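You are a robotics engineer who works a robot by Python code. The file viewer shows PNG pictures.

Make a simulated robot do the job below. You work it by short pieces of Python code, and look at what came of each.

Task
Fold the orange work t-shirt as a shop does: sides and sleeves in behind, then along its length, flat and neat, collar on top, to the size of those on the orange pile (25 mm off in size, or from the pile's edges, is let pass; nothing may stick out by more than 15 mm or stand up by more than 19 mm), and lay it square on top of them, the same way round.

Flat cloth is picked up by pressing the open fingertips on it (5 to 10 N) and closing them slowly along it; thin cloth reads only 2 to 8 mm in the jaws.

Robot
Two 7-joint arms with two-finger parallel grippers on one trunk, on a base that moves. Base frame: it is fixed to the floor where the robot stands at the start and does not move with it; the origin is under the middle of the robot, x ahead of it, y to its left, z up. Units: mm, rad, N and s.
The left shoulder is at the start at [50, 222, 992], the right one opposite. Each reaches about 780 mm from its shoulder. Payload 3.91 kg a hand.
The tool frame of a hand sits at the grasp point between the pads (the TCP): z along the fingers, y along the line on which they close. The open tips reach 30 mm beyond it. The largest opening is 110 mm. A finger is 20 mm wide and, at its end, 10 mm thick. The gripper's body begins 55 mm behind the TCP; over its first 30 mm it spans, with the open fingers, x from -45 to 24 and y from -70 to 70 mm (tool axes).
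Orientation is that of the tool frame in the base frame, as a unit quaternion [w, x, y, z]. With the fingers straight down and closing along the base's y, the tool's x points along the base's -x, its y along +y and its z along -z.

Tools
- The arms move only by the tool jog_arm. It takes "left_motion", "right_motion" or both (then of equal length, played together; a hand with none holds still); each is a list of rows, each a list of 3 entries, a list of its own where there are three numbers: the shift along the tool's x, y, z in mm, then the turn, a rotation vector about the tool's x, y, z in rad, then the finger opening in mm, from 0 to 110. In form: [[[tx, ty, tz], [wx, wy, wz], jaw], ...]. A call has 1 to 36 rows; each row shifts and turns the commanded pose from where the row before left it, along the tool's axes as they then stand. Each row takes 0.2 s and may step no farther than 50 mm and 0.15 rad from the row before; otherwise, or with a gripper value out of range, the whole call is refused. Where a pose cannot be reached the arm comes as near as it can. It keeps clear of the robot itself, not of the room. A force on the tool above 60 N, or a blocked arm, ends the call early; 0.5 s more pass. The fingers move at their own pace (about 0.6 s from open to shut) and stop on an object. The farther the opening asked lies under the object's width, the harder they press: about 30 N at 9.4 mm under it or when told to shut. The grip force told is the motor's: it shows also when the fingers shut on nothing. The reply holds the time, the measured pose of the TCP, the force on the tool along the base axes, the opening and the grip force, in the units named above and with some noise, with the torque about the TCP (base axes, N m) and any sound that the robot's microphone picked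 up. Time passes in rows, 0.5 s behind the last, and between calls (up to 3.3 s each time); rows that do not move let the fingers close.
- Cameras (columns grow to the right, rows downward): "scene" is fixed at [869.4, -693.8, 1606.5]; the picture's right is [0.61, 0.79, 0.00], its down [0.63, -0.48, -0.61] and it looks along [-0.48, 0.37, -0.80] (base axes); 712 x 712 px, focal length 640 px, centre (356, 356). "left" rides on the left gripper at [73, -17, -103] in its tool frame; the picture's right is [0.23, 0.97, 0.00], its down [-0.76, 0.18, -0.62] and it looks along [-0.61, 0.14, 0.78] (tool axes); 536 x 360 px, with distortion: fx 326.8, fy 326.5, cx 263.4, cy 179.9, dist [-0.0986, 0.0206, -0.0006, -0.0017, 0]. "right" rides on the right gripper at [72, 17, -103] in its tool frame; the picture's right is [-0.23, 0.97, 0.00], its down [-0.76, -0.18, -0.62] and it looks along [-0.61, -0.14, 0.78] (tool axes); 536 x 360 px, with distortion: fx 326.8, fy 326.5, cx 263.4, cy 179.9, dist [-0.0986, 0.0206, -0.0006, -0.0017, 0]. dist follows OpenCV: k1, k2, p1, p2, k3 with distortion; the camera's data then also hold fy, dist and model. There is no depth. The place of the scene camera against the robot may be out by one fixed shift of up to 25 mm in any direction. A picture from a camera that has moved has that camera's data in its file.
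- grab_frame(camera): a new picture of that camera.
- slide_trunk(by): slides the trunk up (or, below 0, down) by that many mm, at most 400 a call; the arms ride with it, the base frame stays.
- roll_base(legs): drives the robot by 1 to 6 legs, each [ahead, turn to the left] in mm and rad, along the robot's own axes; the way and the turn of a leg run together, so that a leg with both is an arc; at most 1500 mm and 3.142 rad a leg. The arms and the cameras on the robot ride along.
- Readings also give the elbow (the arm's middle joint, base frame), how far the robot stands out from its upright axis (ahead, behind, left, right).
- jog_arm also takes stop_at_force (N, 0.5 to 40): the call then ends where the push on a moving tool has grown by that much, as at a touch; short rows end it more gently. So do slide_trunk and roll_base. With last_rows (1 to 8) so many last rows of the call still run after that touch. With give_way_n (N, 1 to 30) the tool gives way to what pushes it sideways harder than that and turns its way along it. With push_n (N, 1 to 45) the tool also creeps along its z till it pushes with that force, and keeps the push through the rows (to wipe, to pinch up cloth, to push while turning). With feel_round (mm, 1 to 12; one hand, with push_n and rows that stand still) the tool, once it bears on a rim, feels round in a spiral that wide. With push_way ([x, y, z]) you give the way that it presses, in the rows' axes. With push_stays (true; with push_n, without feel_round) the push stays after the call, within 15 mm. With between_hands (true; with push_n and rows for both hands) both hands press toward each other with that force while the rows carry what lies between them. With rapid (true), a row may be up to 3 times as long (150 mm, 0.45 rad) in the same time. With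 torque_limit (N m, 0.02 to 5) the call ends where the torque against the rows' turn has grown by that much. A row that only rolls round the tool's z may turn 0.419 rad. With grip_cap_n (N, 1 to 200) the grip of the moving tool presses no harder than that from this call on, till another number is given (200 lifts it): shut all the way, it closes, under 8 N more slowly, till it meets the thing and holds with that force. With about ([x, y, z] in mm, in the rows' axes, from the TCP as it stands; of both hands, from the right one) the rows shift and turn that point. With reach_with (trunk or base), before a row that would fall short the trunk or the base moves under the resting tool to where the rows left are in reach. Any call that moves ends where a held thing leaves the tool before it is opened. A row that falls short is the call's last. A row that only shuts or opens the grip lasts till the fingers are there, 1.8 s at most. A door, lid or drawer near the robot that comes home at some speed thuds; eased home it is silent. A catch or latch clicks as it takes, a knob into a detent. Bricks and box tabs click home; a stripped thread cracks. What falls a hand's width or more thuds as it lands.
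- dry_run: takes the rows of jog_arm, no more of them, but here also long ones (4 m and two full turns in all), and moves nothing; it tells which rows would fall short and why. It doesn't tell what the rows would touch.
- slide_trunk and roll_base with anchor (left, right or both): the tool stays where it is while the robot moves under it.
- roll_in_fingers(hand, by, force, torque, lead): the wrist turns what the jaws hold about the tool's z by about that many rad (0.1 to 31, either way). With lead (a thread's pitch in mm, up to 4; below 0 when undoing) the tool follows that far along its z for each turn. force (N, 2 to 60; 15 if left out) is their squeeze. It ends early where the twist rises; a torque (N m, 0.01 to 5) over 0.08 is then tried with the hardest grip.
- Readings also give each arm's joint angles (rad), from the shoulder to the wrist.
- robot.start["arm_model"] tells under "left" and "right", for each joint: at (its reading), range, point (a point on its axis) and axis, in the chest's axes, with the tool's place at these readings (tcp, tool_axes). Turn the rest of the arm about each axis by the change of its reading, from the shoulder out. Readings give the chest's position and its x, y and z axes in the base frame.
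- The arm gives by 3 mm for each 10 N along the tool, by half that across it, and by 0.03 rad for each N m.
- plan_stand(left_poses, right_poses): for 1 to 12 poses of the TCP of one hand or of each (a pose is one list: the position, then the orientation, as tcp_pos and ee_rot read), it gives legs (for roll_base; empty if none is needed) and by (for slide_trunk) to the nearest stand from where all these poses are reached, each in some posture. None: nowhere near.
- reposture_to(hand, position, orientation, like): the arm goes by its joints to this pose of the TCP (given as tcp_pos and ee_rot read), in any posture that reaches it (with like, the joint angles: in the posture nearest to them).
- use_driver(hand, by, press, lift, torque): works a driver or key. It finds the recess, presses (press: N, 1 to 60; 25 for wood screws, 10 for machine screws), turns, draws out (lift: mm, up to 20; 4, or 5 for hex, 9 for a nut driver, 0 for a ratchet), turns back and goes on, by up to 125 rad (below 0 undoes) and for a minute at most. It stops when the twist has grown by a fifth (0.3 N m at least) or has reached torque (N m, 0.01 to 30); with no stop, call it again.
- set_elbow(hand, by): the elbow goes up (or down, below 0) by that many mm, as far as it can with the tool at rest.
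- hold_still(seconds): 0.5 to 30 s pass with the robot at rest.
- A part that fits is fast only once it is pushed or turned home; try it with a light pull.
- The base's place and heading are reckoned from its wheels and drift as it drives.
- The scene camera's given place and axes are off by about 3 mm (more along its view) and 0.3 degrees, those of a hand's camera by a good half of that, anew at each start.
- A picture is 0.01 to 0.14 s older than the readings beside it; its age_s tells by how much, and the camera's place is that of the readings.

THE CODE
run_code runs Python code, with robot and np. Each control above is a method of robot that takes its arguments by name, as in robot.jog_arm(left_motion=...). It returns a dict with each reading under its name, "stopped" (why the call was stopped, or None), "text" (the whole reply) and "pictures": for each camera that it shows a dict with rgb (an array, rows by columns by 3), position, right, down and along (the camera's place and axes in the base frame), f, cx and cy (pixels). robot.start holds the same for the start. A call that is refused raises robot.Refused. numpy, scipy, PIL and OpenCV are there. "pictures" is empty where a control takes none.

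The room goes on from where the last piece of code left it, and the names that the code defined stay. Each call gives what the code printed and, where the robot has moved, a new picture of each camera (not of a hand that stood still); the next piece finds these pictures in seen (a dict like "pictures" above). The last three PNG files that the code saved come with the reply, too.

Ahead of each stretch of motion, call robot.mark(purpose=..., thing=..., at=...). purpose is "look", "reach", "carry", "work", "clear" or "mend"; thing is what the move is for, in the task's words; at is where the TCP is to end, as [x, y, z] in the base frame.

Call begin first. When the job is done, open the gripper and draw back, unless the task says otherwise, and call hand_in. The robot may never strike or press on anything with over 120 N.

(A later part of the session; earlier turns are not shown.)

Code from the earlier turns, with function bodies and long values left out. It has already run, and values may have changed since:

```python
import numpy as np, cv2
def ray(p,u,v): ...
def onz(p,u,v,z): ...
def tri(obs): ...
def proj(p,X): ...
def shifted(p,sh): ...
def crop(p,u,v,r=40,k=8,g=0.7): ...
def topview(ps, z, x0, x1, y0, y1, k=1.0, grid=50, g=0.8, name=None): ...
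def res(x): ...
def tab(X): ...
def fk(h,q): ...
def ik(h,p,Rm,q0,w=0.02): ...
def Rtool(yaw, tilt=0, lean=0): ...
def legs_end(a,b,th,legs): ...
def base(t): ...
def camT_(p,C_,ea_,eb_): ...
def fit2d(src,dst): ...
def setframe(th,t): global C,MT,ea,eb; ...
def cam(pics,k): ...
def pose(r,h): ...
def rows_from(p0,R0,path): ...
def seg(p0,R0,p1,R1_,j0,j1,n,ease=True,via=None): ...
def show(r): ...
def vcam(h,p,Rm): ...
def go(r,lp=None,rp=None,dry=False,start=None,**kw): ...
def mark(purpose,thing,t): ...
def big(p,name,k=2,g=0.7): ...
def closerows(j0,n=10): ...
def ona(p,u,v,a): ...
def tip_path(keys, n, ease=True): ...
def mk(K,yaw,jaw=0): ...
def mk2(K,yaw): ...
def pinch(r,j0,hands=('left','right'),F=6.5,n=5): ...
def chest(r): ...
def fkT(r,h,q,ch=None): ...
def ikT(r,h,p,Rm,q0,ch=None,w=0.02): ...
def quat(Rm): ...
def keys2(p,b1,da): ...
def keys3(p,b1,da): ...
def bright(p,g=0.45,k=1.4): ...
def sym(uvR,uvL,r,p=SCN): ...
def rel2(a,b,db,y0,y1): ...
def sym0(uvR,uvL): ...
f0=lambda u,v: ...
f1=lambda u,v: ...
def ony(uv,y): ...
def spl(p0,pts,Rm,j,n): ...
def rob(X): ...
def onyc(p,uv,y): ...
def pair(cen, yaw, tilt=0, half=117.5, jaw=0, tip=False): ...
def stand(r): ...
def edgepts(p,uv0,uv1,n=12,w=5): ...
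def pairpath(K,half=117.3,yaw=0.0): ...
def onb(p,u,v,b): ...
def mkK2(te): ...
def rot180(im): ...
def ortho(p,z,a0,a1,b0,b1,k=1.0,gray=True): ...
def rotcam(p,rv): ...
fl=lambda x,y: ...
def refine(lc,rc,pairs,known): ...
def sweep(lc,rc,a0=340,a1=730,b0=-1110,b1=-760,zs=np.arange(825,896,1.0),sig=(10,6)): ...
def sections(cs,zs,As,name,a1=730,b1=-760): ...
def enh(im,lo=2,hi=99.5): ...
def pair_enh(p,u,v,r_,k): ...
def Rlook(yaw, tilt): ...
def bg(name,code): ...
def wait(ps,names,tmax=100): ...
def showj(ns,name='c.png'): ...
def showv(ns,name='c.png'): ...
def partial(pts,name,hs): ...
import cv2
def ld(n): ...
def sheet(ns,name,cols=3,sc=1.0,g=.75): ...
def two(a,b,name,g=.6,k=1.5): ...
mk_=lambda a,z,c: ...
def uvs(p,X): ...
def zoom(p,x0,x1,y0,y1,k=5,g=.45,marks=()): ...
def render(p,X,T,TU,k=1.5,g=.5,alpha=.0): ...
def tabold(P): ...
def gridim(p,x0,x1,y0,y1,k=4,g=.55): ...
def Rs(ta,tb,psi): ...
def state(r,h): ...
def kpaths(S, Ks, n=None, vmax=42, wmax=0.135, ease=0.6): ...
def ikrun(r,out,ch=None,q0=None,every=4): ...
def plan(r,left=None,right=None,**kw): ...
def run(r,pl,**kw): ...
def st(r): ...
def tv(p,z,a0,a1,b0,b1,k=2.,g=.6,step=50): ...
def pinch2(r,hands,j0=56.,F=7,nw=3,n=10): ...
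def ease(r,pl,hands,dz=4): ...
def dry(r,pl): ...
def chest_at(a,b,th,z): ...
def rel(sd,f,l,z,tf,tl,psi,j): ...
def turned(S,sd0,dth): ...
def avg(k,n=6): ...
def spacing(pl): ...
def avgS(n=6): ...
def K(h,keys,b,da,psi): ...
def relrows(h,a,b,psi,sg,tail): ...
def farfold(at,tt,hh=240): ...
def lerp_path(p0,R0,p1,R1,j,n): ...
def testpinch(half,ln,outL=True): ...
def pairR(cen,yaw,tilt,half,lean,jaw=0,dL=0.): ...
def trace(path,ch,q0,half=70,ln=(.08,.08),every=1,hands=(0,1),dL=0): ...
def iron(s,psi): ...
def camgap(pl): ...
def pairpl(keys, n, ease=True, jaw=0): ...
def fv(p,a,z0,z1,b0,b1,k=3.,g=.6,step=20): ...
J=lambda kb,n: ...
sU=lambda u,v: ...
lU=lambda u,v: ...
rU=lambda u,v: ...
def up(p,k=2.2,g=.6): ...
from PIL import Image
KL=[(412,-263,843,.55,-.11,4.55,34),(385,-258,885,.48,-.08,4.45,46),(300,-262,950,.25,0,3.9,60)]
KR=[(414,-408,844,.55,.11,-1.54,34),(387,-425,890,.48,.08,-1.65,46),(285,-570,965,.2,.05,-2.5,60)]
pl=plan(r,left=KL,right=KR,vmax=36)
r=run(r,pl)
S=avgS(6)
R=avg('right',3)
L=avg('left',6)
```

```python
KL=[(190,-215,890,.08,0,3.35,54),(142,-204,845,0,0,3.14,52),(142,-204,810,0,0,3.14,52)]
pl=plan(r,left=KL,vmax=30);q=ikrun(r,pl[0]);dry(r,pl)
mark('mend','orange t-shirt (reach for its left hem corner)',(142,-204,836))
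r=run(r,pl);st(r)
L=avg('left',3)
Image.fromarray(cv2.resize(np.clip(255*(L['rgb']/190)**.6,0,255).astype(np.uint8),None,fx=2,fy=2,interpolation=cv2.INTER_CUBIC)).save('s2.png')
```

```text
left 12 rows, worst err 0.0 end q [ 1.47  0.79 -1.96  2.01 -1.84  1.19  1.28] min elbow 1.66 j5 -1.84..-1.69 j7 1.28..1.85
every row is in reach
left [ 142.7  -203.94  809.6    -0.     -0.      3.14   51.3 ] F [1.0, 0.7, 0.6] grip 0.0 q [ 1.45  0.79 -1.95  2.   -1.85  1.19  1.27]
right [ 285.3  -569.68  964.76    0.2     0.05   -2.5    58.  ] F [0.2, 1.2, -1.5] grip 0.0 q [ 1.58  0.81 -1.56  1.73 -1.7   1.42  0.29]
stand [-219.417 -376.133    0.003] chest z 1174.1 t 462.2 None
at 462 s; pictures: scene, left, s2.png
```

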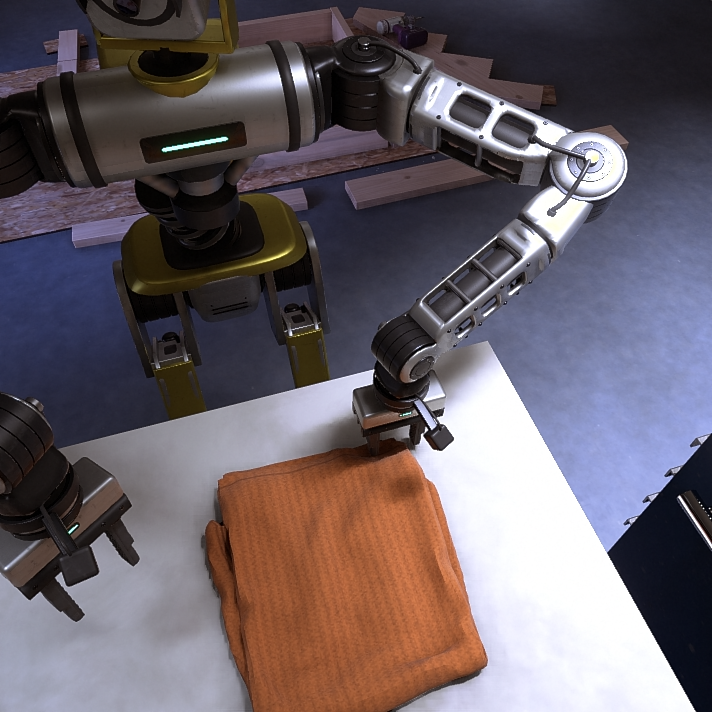

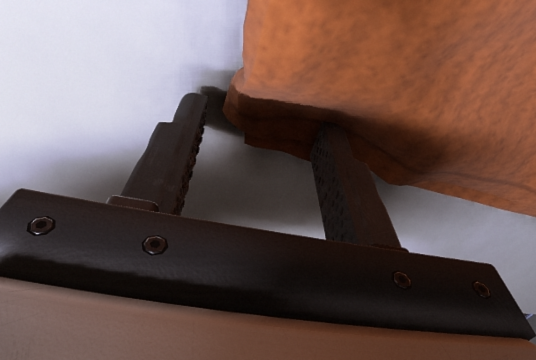

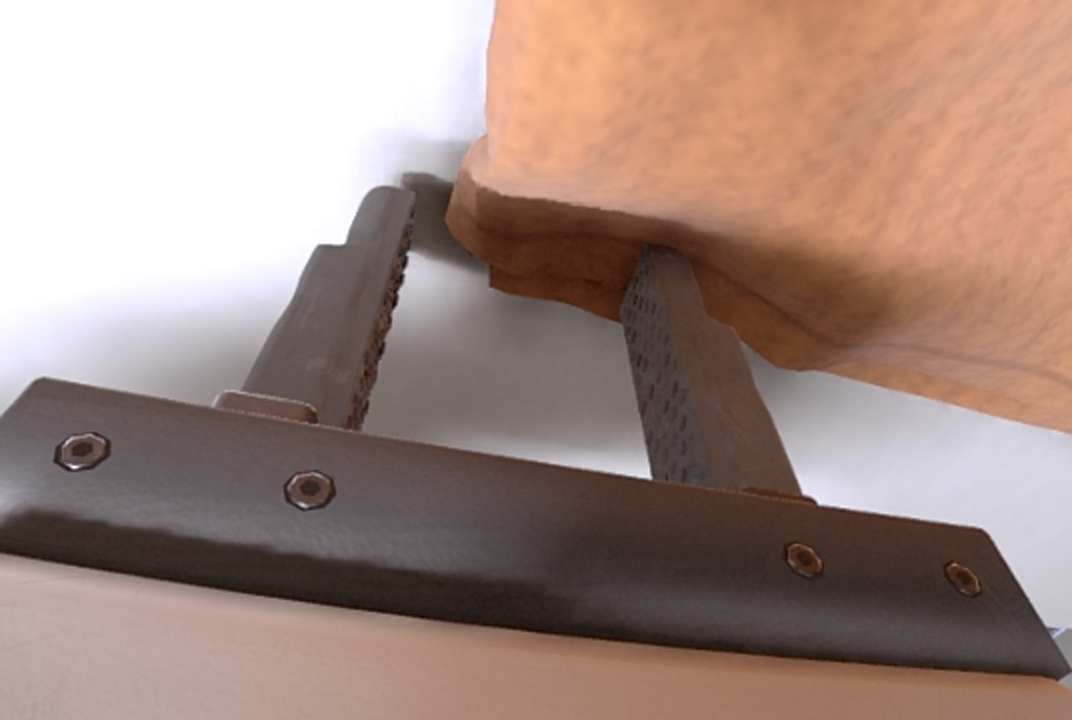

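```python
mark('mend','orange t-shirt (pinch its left hem corner)',(142,-204,834))
rows=[[[1.5,0,1.5],[0,0,0],52.]]+[[[1.5,0,.5],[0,0,0],52.]]+[[[0,0,0],[0,0,0],52.]]*2+closerows(52,6)
r=robot.jog_arm(left_motion=rows,push_n=6);st(r)
L=avg('left',3)
Image.fromarray(cv2.resize(np.clip(255*(L['rgb']/190)**.6,0,255).astype(np.uint8),None,fx=2,fy=2,interpolation=cv2.INTER_CUBIC)).save('s2.png')
```

```text
left [ 145.38 -204.74  803.1    -0.     -0.01    3.13    4.6 ] F [-2.4, -0.1, 3.8] grip 27.1 q [ 1.44  0.78 -1.95  1.98 -1.86  1.18  1.26]
right [ 284.95 -569.91  964.66    0.2     0.05   -2.5    58.  ] F [0.1, 1.1, -1.5] grip 0.0 q [ 1.58  0.81 -1.56  1.73 -1.7   1.42  0.29]
stand [-219.417 -376.133    0.003] chest z 1174.1 t 465.7 None
at 466 s; pictures: scene, left, s2.png
```

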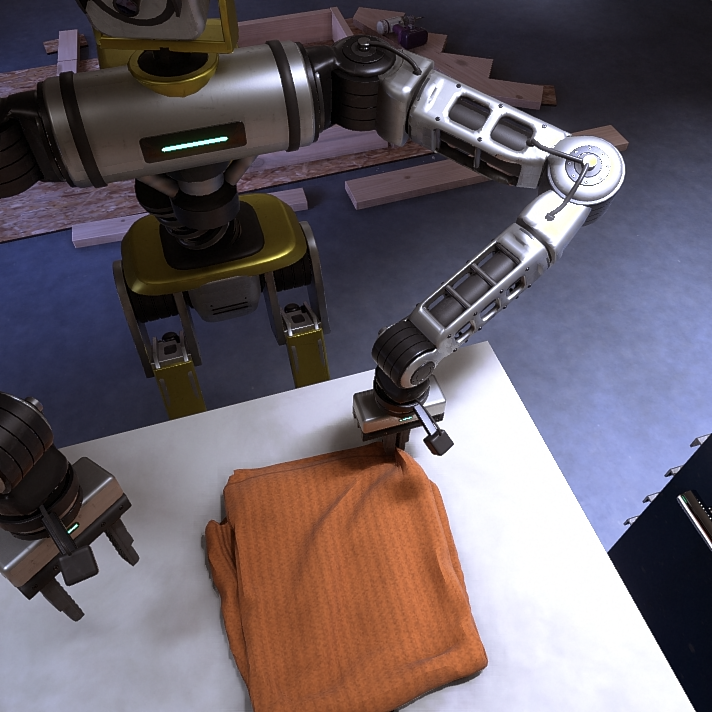

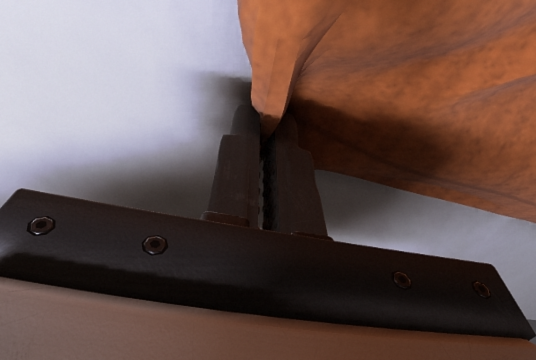

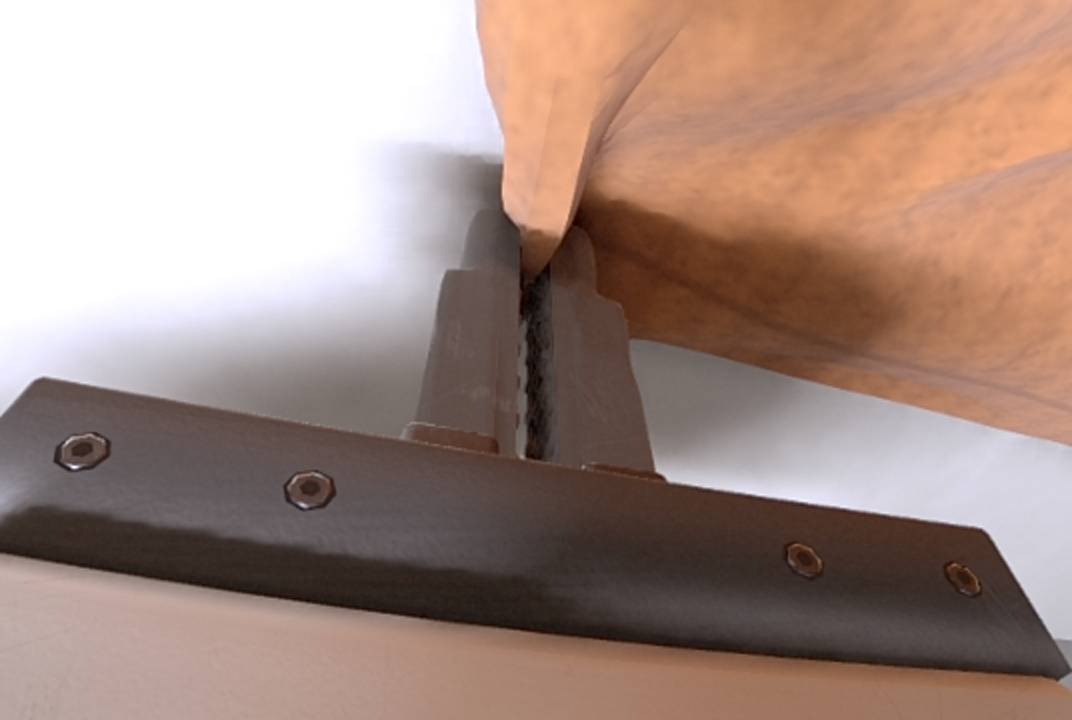

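```python
KL=[(160,-203,860,.05,0,3.1,0),(215,-195,965,.2,0,2.95,0),(320,-180,1062,.45,0,2.7,0),(450,-165,1088,.7,0,2.45,0)]
KR=[(280,-570,965,.19,.05,-2.53,58),(260,-565,965,.16,.06,-2.65,58),(225,-540,965,.1,.1,-2.85,56),(190,-470,965,.05,.15,-3.05,54)]
pl=plan(r,left=KL,right=KR,vmax=36);pl=ease(r,pl,('left',))
for i in range(3): pl[0]['right'][i]=pl[0]['right'][i][:2]+(58.,)
q=ikrun(r,pl[0]);print(camgap(pl));d=go(r,pl[0]['left'],pl[0]['right'],dry=True)
if 'every row' in d['text']:
    mark('mend','orange t-shirt (raise the hem half to uncover the shoulder)',(430,-165,1110))
    r=run(r,pl);st(r)
    S=avgS(6);Image.fromarray(tv(S,812,40,480,-560,-120,k=2.4,g=.8,step=20)).save('s.png')
```

```text
left 20 rows, worst err 0.0 end q [ 1.83  0.61 -1.72  1.32 -1.85  1.1   0.1 ] min elbow 1.32 j5 -1.85..-1.66 j7 0.10..1.26
right 20 rows, worst err 0.0 end q [ 1.56  0.69 -1.53  1.95 -1.57  1.45  1.18] min elbow 1.73 j5 -1.70..-1.57 j7 0.29..1.18
[320, 320, 320, 321, 316, 308, 301, 294, 290, 286, 281, 276, 274, 273, 271, 268, 265, 263, 261, 260]
every row is in reach
left [ 449.74 -164.14 1085.34    0.7     0.      2.45    4.3 ] F [-0.8, 0.9, -0.6] grip 27.4 q [ 1.81  0.62 -1.7   1.32 -1.86  1.11  0.1 ]
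right [ 190.   -469.07  964.58    0.05    0.15   -3.06   54.8 ] F [0.0, -1.4, -0.5] grip 0.2 q [ 1.56  0.69 -1.53  1.95 -1.57  1.45  1.18]
stand [-219.417 -376.133    0.003] chest z 1174.3 t 474.0 None
at 475 s; pictures: scene, right, left, s.png
```

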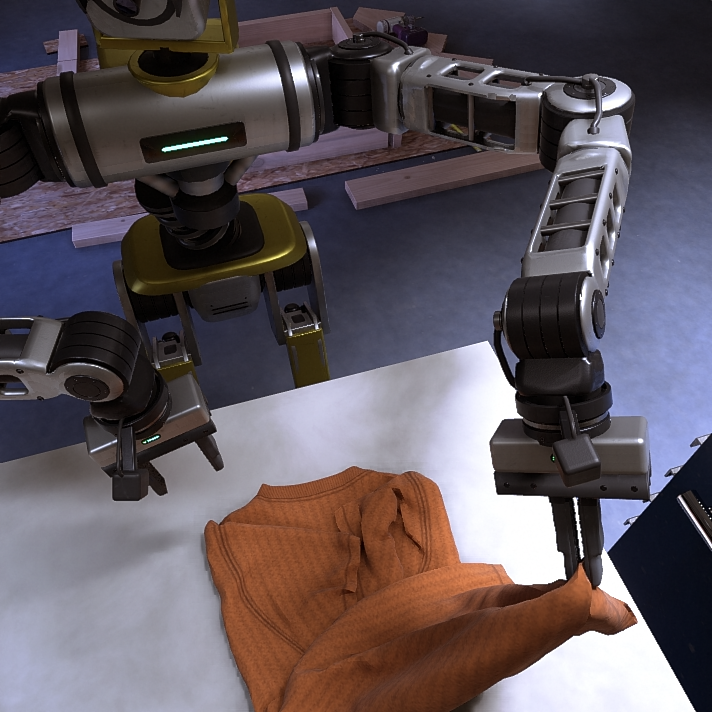

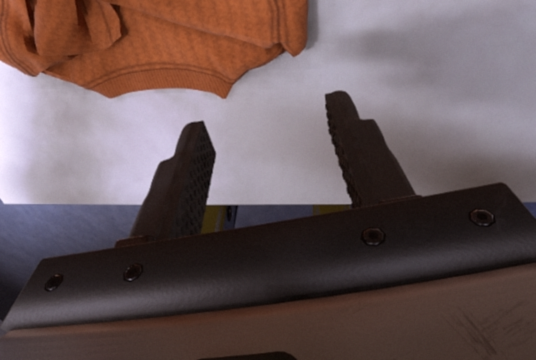

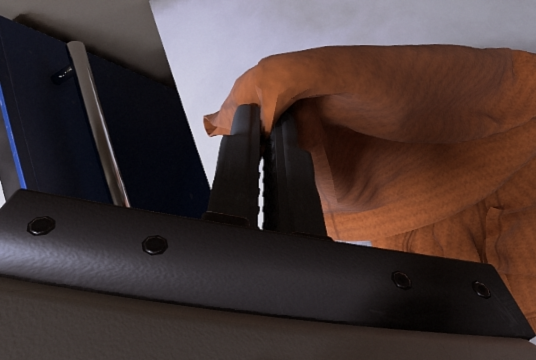

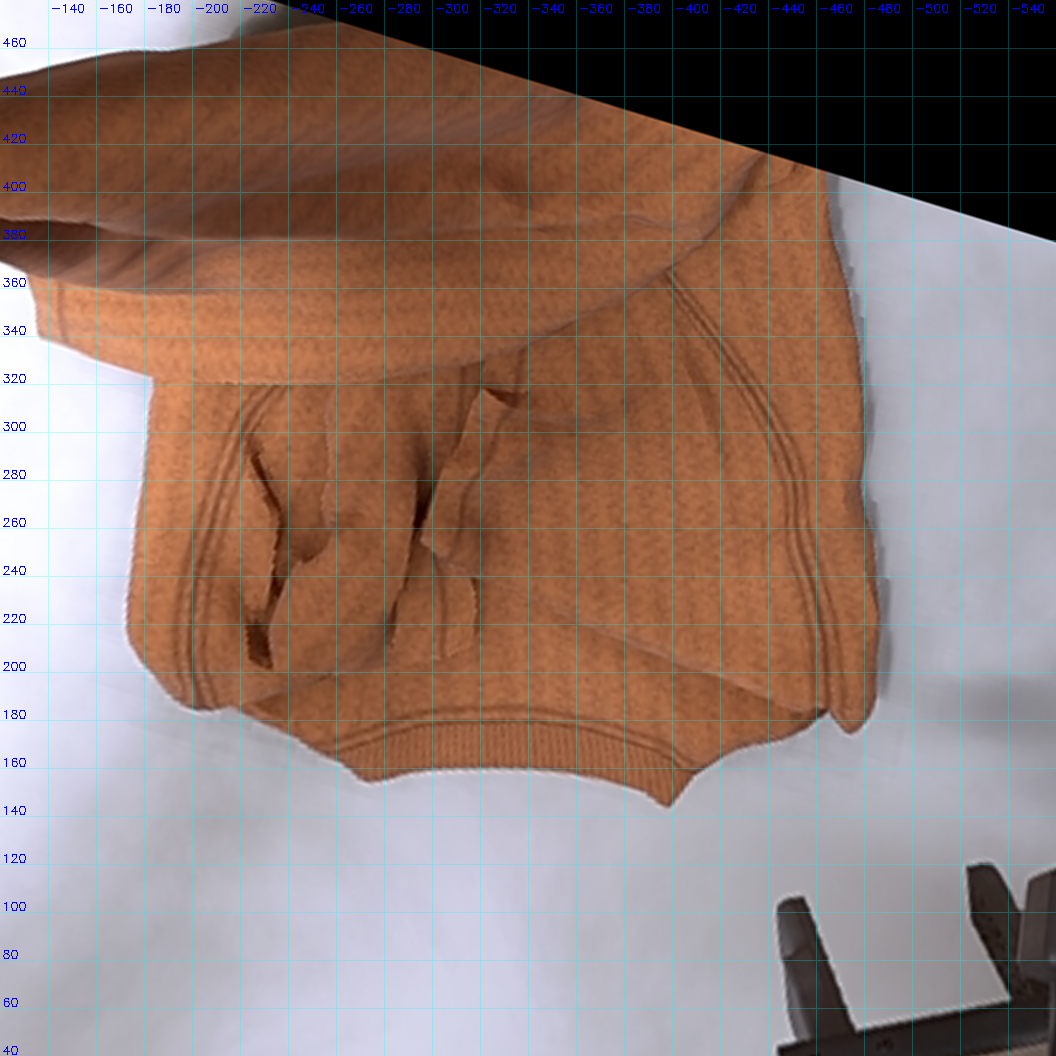

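```python
S=avgS(12);Image.fromarray(tv(S,815,140,360,-420,-150,k=4.5,g=.75,step=100)).save('s.png')
R=avg('right',8)
Image.fromarray(cv2.resize(np.clip(255*(R['rgb'][0:130,0:330]/170)**.7,0,255).astype(np.uint8),None,fx=4,fy=4,interpolation=cv2.INTER_CUBIC)).save('s2.png')
L=avg('left',8)
Image.fromarray(cv2.resize(np.clip(255*(L['rgb']/170)**.6,0,255).astype(np.uint8),None,fx=2.2,fy=2.2,interpolation=cv2.INTER_CUBIC)).save('s3.png')
```

```text
at 475 s; pictures: s.png, s2.png, s3.png
```

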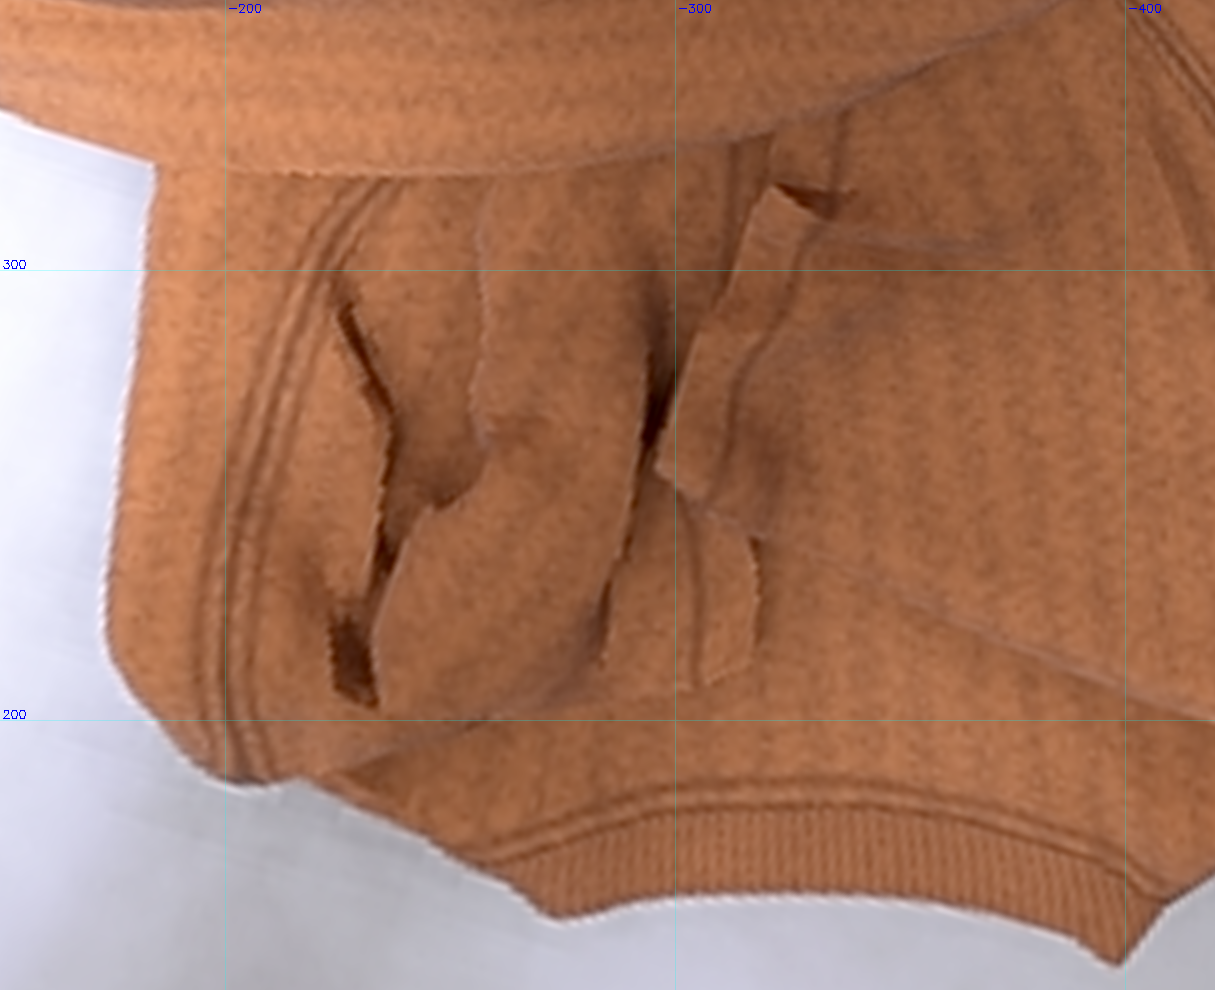

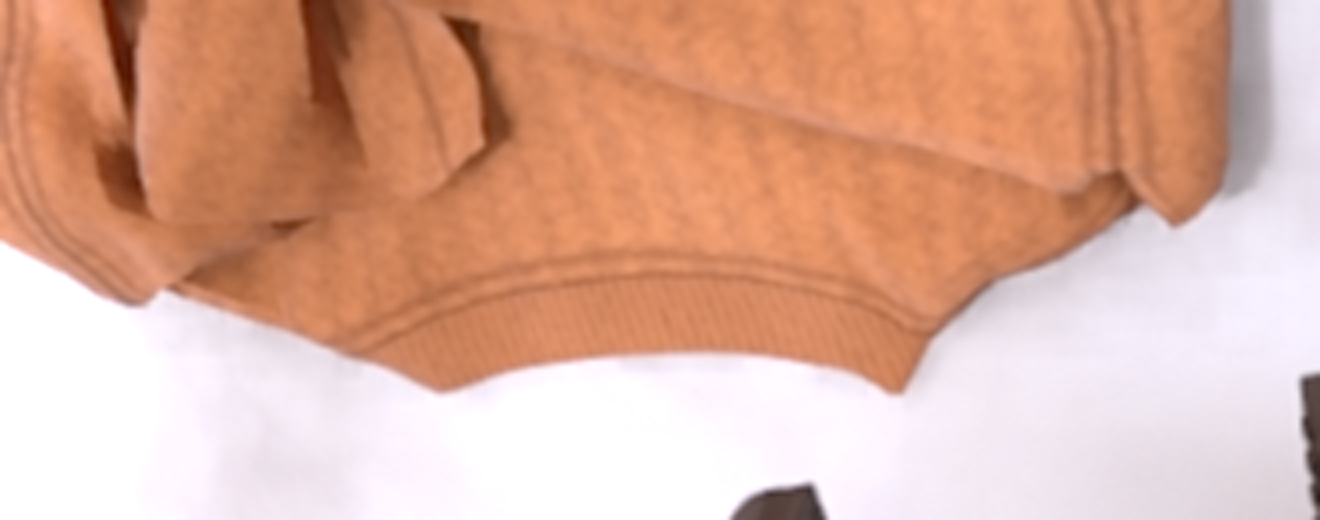

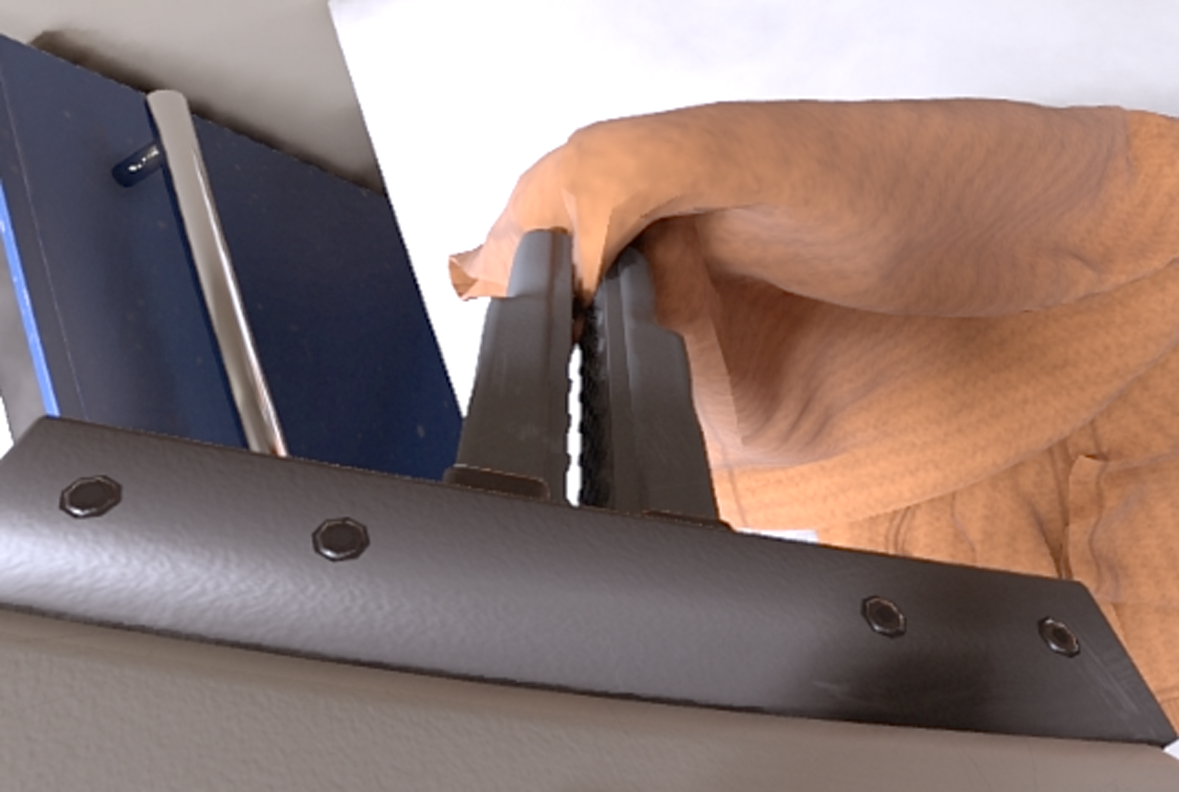

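```python
KR=[(200,-300,930,.1,.08,-3.1,56),(214,-195,860,.15,0,-3.14,56),(216,-190,812,.15,0,-3.14,56)]
pl=plan(r,right=KR,vmax=36);q=ikrun(r,pl[0]);d=go(r,None,pl[0]['right'],dry=True)
if 'every row' in d['text']:
    mark('mend','orange t-shirt (reach for its left shoulder corner)',(212,-190,838))
    r=run(r,pl);st(r)
    R=avg('right',3)
    Image.fromarray(cv2.resize(np.clip(255*(R['rgb']/190)**.6,0,255).astype(np.uint8),None,fx=2,fy=2,interpolation=cv2.INTER_CUBIC)).save('s2.png')
```

```text
right 15 rows, worst err 8.8 end q [ 1.18 -0.38 -1.57  0.87 -2.09  1.38  1.3 ] min elbow 0.87 j5 -2.09..-1.58 j7 1.21..1.44
right hand would fall short: row 14, 15 (row 14: joint 2 at its end (1 is at the shoulder); short by 8.0 mm and 0.0 rad; the last pose is in reach with the trunk moved by -100.0 mm; with reach_with the robot looks for a place from which the rows are in reach)
at 475 s; pictures: scene
```

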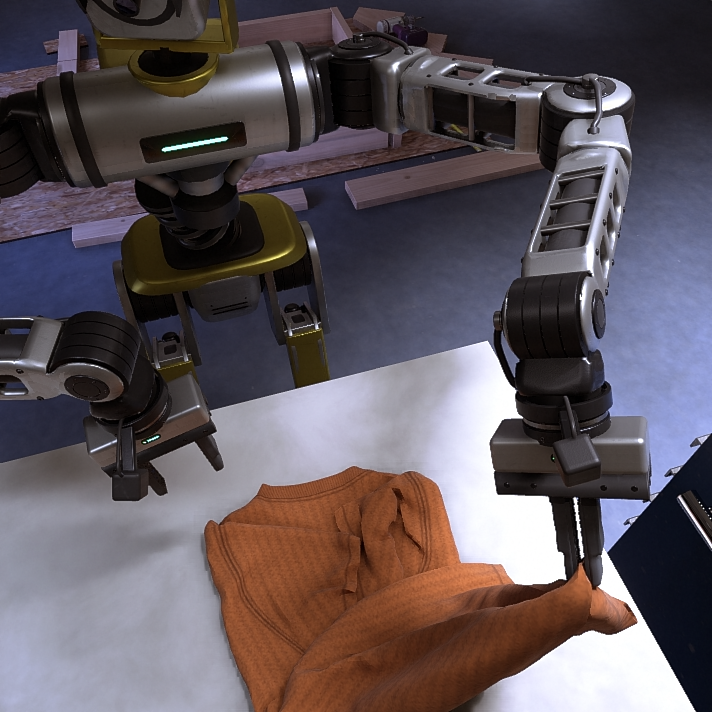

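```python
for ta,tb in((0,.05),(.05,.08),(.05,.12),(0,.12),(.1,.15)):
    KR=[(200,-300,930,.05,.12,-3.1,56),(214,-197,860,ta,tb,-3.14,56),(216,-192,805,ta,tb,-3.14,56)]
    pl=plan(r,right=KR,vmax=36);print(ta,tb);q=ikrun(r,pl[0]);d=go(r,None,pl[0]['right'],dry=True)
```

```text
0 0.05
right 15 rows, worst err 10.5 end q [ 1.2  -0.38 -1.57  0.75 -1.89  1.34  1.16] min elbow 0.75 j5 -1.89..-1.57 j7 1.16..1.39
right hand would fall short: row 14, 15 (row 14: joint 2 at its end (1 is at the shoulder); short by 18.0 mm and 0.0 rad; the last pose is in reach with the trunk moved by -50.0 mm; with reach_with the robot looks for a place from which the rows are in reach)
0.05 0.08
right 15 rows, worst err 2.2 end q [ 1.19 -0.38 -1.57  0.77 -1.94  1.32  1.19] min elbow 0.77 j5 -1.94..-1.57 j7 1.19..1.39
every row is in reach
0.05 0.12
right 15 rows, worst err 0.0 end q [ 1.27 -0.36 -1.72  0.8  -1.75  1.22  1.21] min elbow 0.80 j5 -1.75..-1.57 j7 1.21..1.39
every row is in reach
0 0.12
right 15 rows, worst err 0.1 end q [ 1.22 -0.38 -1.61  0.73 -1.81  1.28  1.13] min elbow 0.73 j5 -1.81..-1.57 j7 1.13..1.39
every row is in reach
0.1 0.15
right 15 rows, worst err 0.0 end q [ 1.28 -0.31 -1.74  0.91 -1.81  1.17  1.29] min elbow 0.91 j5 -1.81..-1.57 j7 1.21..1.39
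every row is in reach
at 475 s; pictures: scene
```

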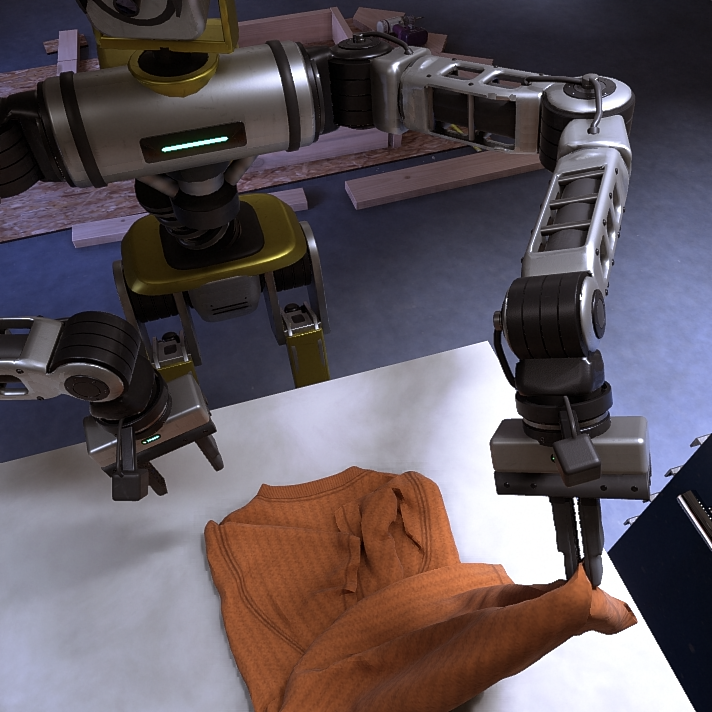

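```python
KR=[(200,-300,930,.05,.12,-3.1,56),(214,-197,860,.06,.11,-3.14,56),(216,-191,812,.06,.11,-3.14,56)]
pl=plan(r,right=KR,vmax=36)
mark('mend','orange t-shirt (reach for its left shoulder corner)',(214,-194,838))
r=run(r,pl);st(r)
R=avg('right',3)
Image.fromarray(cv2.resize(np.clip(255*(R['rgb']/190)**.6,0,255).astype(np.uint8),None,fx=2,fy=2,interpolation=cv2.INTER_CUBIC)).save('s2.png')
```

```text
left [ 449.29 -163.85 1085.5     0.7     0.      2.45    4.3 ] F [-2.0, 0.9, -0.5] grip 27.3 q [ 1.81  0.62 -1.7   1.32 -1.86  1.11  0.1 ]
right [ 215.4  -191.32  811.42    0.06    0.11   -3.14   54.8 ] F [0.6, -1.1, 0.9] grip 0.1 q [ 1.28 -0.37 -1.72  0.82 -1.77  1.24  1.23]
stand [-219.417 -376.133    0.003] chest z 1174.3 t 478.6 None
at 479 s; pictures: scene, right, s2.png
```

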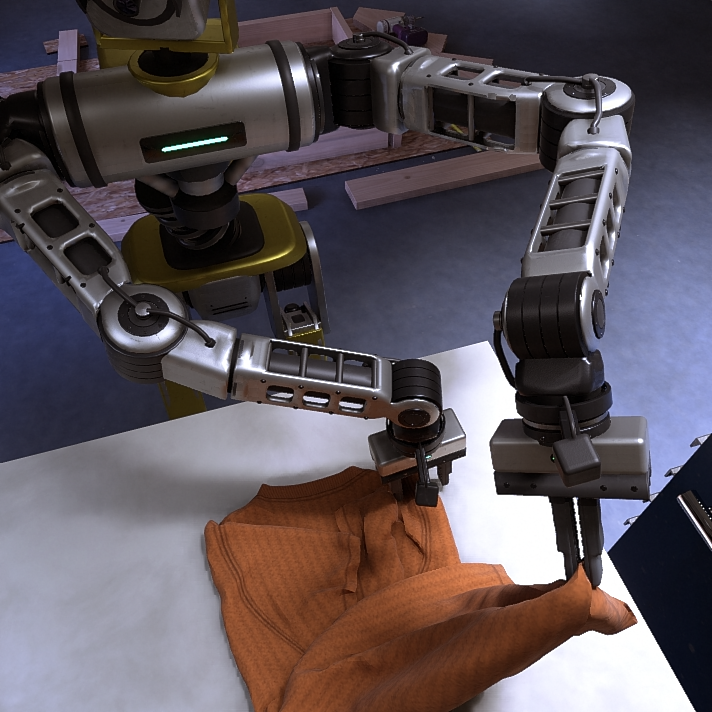

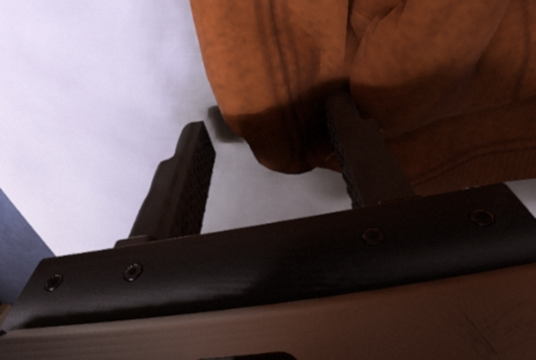

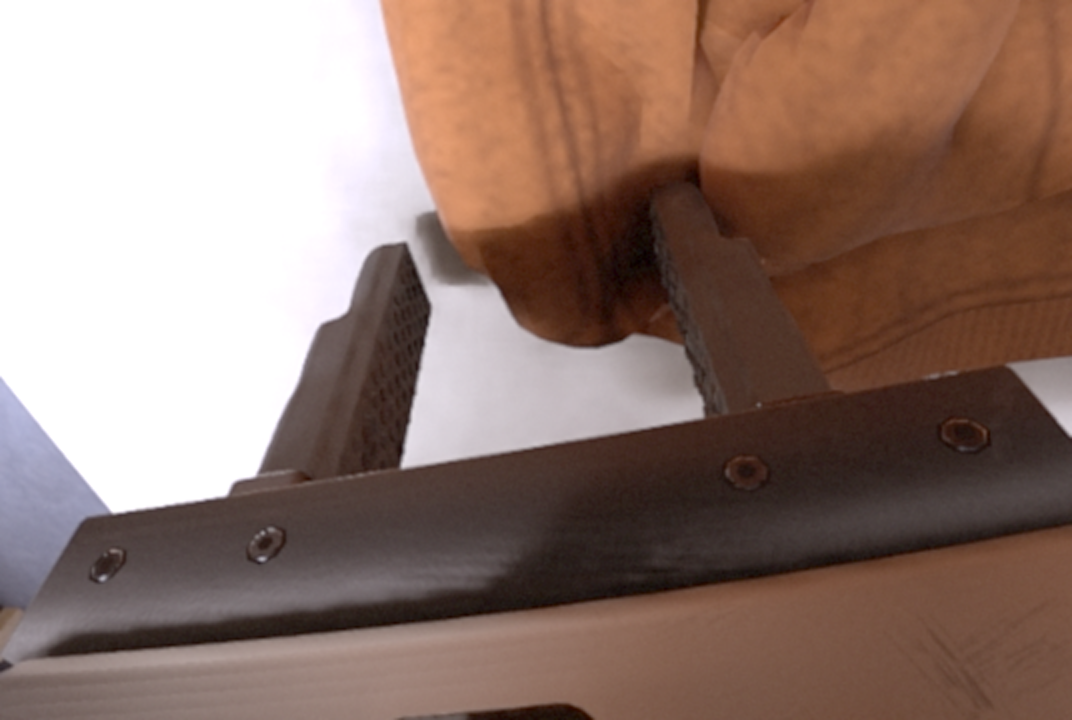

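```python
mark('mend','orange t-shirt (pinch its left shoulder corner)',(214,-194,835))
rows=[[[1,0,2],[0,0,0],56.]]+[[[1,0,.5],[0,0,0],56.]]+[[[0,0,0],[0,0,0],56.]]*2+closerows(56,6)
r=robot.jog_arm(right_motion=rows,push_n=6);st(r);print([l for l in r['text'].split('\n') if 'short' in l])
R=avg('right',3)
Image.fromarray(cv2.resize(np.clip(255*(R['rgb']/190)**.6,0,255).astype(np.uint8),None,fx=2,fy=2,interpolation=cv2.INTER_CUBIC)).save('s2.png')
```

```text
left [ 449.08 -164.05 1085.74    0.7     0.      2.45    4.3 ] F [-1.2, 1.2, -1.4] grip 27.2 q [ 1.81  0.62 -1.7   1.32 -1.86  1.11  0.1 ]
right [ 218.54 -191.19  807.14    0.06    0.11   -3.14    6.1 ] F [1.1, -1.3, 4.1] grip 17.8 q [ 1.27 -0.37 -1.72  0.79 -1.76  1.23  1.21]
stand [-219.417 -376.133    0.003] chest z 1174.3 t 482.2 None
[]
at 482 s; pictures: scene, right, s2.png
```

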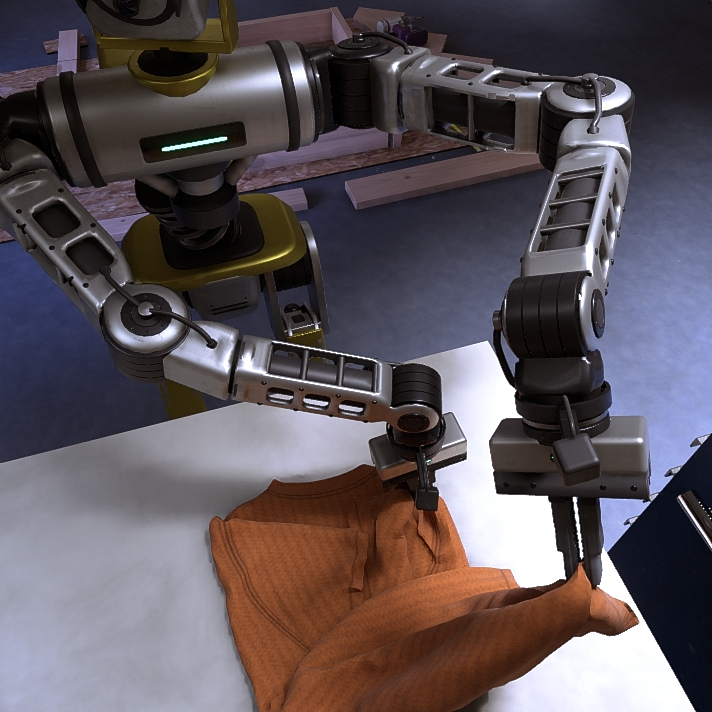

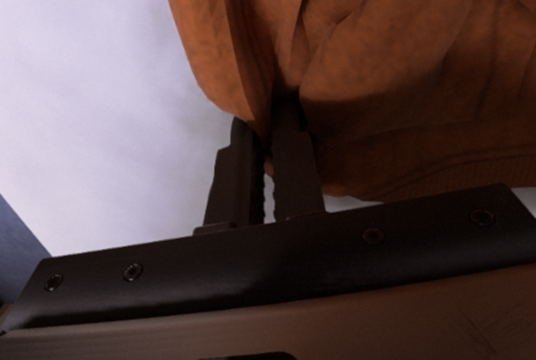

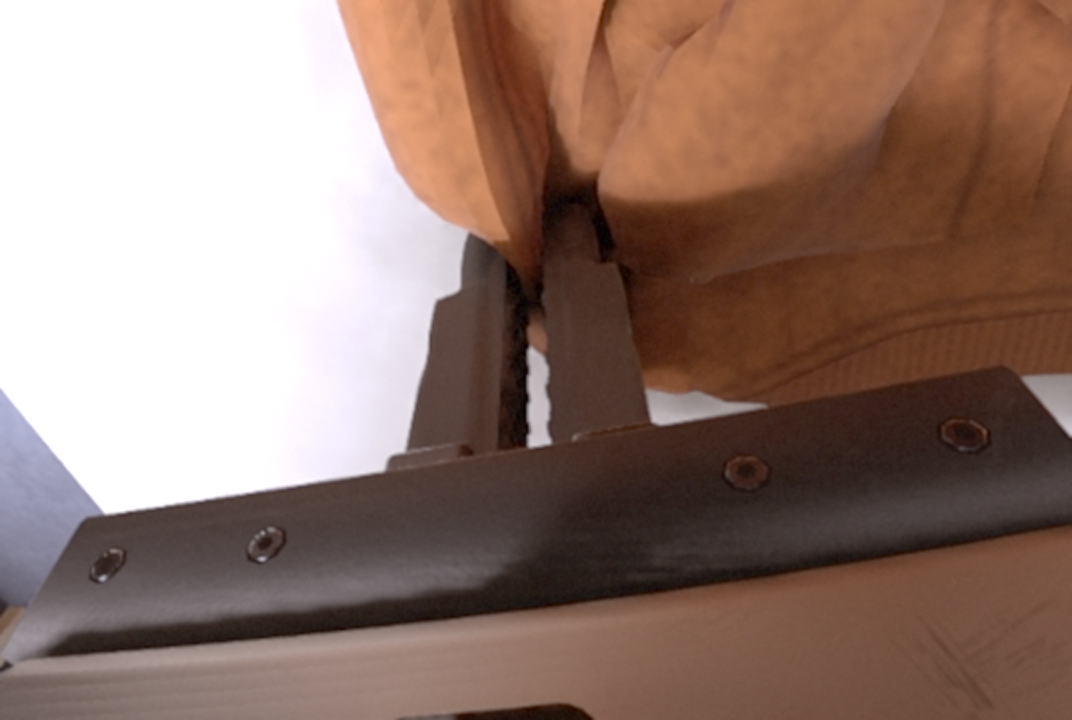

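```python
KL=[(445,-158,1110,.7,0,2.8,0),(410,-125,1230,.85,0,3.5,0),(330,-92,1340,1.05,0,4.15,0),(260,-85,1385,1.15,0,4.55,0)]
KR=[(222,-212,890,.1,.11,-3.05,0),(238,-310,1100,.45,.1,-2.65,0),(255,-520,1305,.95,.03,-2.0,0),(260,-660,1385,1.15,0,-1.6,0)]
pl=plan(r,left=KL,right=KR,vmax=40);pl=ease(r,pl,('right',))
q=ikrun(r,pl[0]);print(spacing(pl));print(camgap(pl));dry(r,pl)
# the lay that follows
SLh=np.array(KL[-1]);SRh=np.array(KR[-1])
def lay1(arev=105,zrev=1195):
    ks_=[(245,1335,1.1),(175,1262,.9),(arev,zrev,.65),(arev+25,zrev-35,.6),(250,zrev-150,.45),(380,zrev-280,.45),(480,816,.6)]
    return [(a,-85,z,t,0,4.55,0) for a,z,t in ks_],[(a,-665,z,t,0,-1.6,0) for a,z,t in ks_]
A_,B_=lay1();o=kpaths({'left':SLh,'right':SRh},{'left':A_,'right':B_},vmax=30);ikrun(r,o,None,q)
```

```text
left 29 rows, worst err 0.0 end q [ 2.25  1.06 -1.27  1.85 -1.82  1.51  2.16] min elbow 1.32 j5 -1.86..-1.82 j7 0.10..2.16
right 29 rows, worst err 0.0 end q [ 2.28  1.06 -1.3   1.86 -1.81  1.52 -0.76] min elbow 0.79 j5 -1.81..-1.72 j7 -0.76..1.25
[361, 360, 360, 356, 348, 339, 329, 318, 307, 298, 289, 284, 281, 282, 287, 296, 310, 329, 352, 377, 403, 429, 454, 479, 503, 525, 545, 562, 575]
[123, 121, 121, 118, 109, 98, 87, 76, 67, 61, 60, 62, 68, 78, 92, 111, 130, 153, 179, 205, 233, 260, 287, 314, 340, 365, 387, 405, 419]
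every row is in reach
left 36 rows, worst err 0.0 end q [ 1.28  0.48 -1.67  0.73 -1.82  0.66  1.82] min elbow 0.73 j5 -1.87..-1.35 j7 1.82..2.39
right 36 rows, worst err 0.0 end q [ 1.3   0.5  -1.7   0.77 -1.82  0.65 -1.09] min elbow 0.77 j5 -1.87..-1.34 j7 -1.09..-0.54
at 482 s; pictures: scene
```

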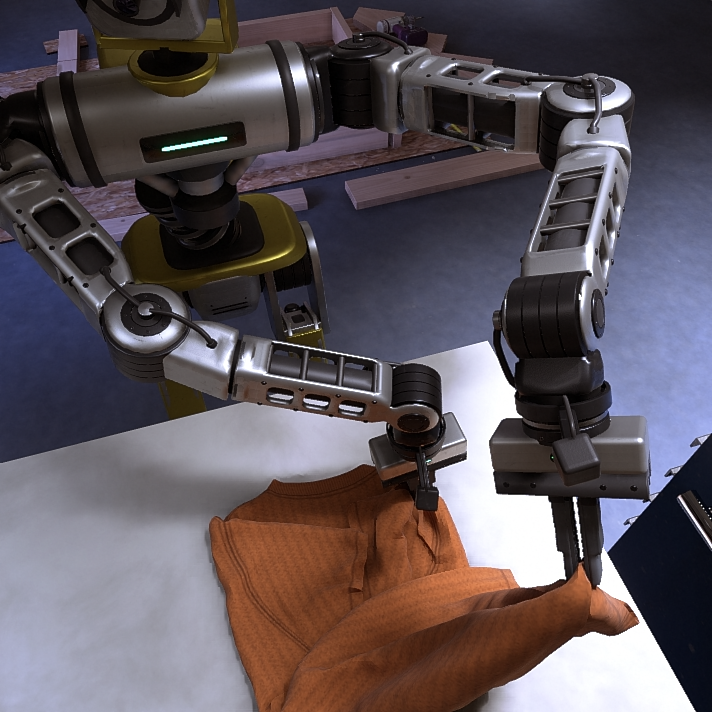

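```python
mark('mend','orange t-shirt (hang it sideways so the right flap falls open)',(235,-660,1397))
r=run(r,pl);st(r)
S=avgS(4);Image.fromarray(cv2.resize(np.clip(255*(S['rgb']/200)**.6,0,255).astype(np.uint8),None,fx=1.7,fy=1.7,interpolation=cv2.INTER_CUBIC)).save('s.png')
```

```text
left [ 259.37  -87.39 1385.31    1.16   -0.      4.54    4.3 ] F [-0.7, -2.7, 0.6] grip 27.0 q [ 2.24  1.06 -1.26  1.85 -1.82  1.51  2.16]
right [ 259.41 -659.03 1383.42    1.15    0.     -1.6     5.2 ] F [0.4, 5.6, -0.9] grip 29.8 q [ 2.27  1.06 -1.29  1.87 -1.82  1.52 -0.76]
stand [-219.511 -376.165    0.003] chest z 1174.4 t 488.5 None
at 489 s; pictures: scene, right, left, s.png
```

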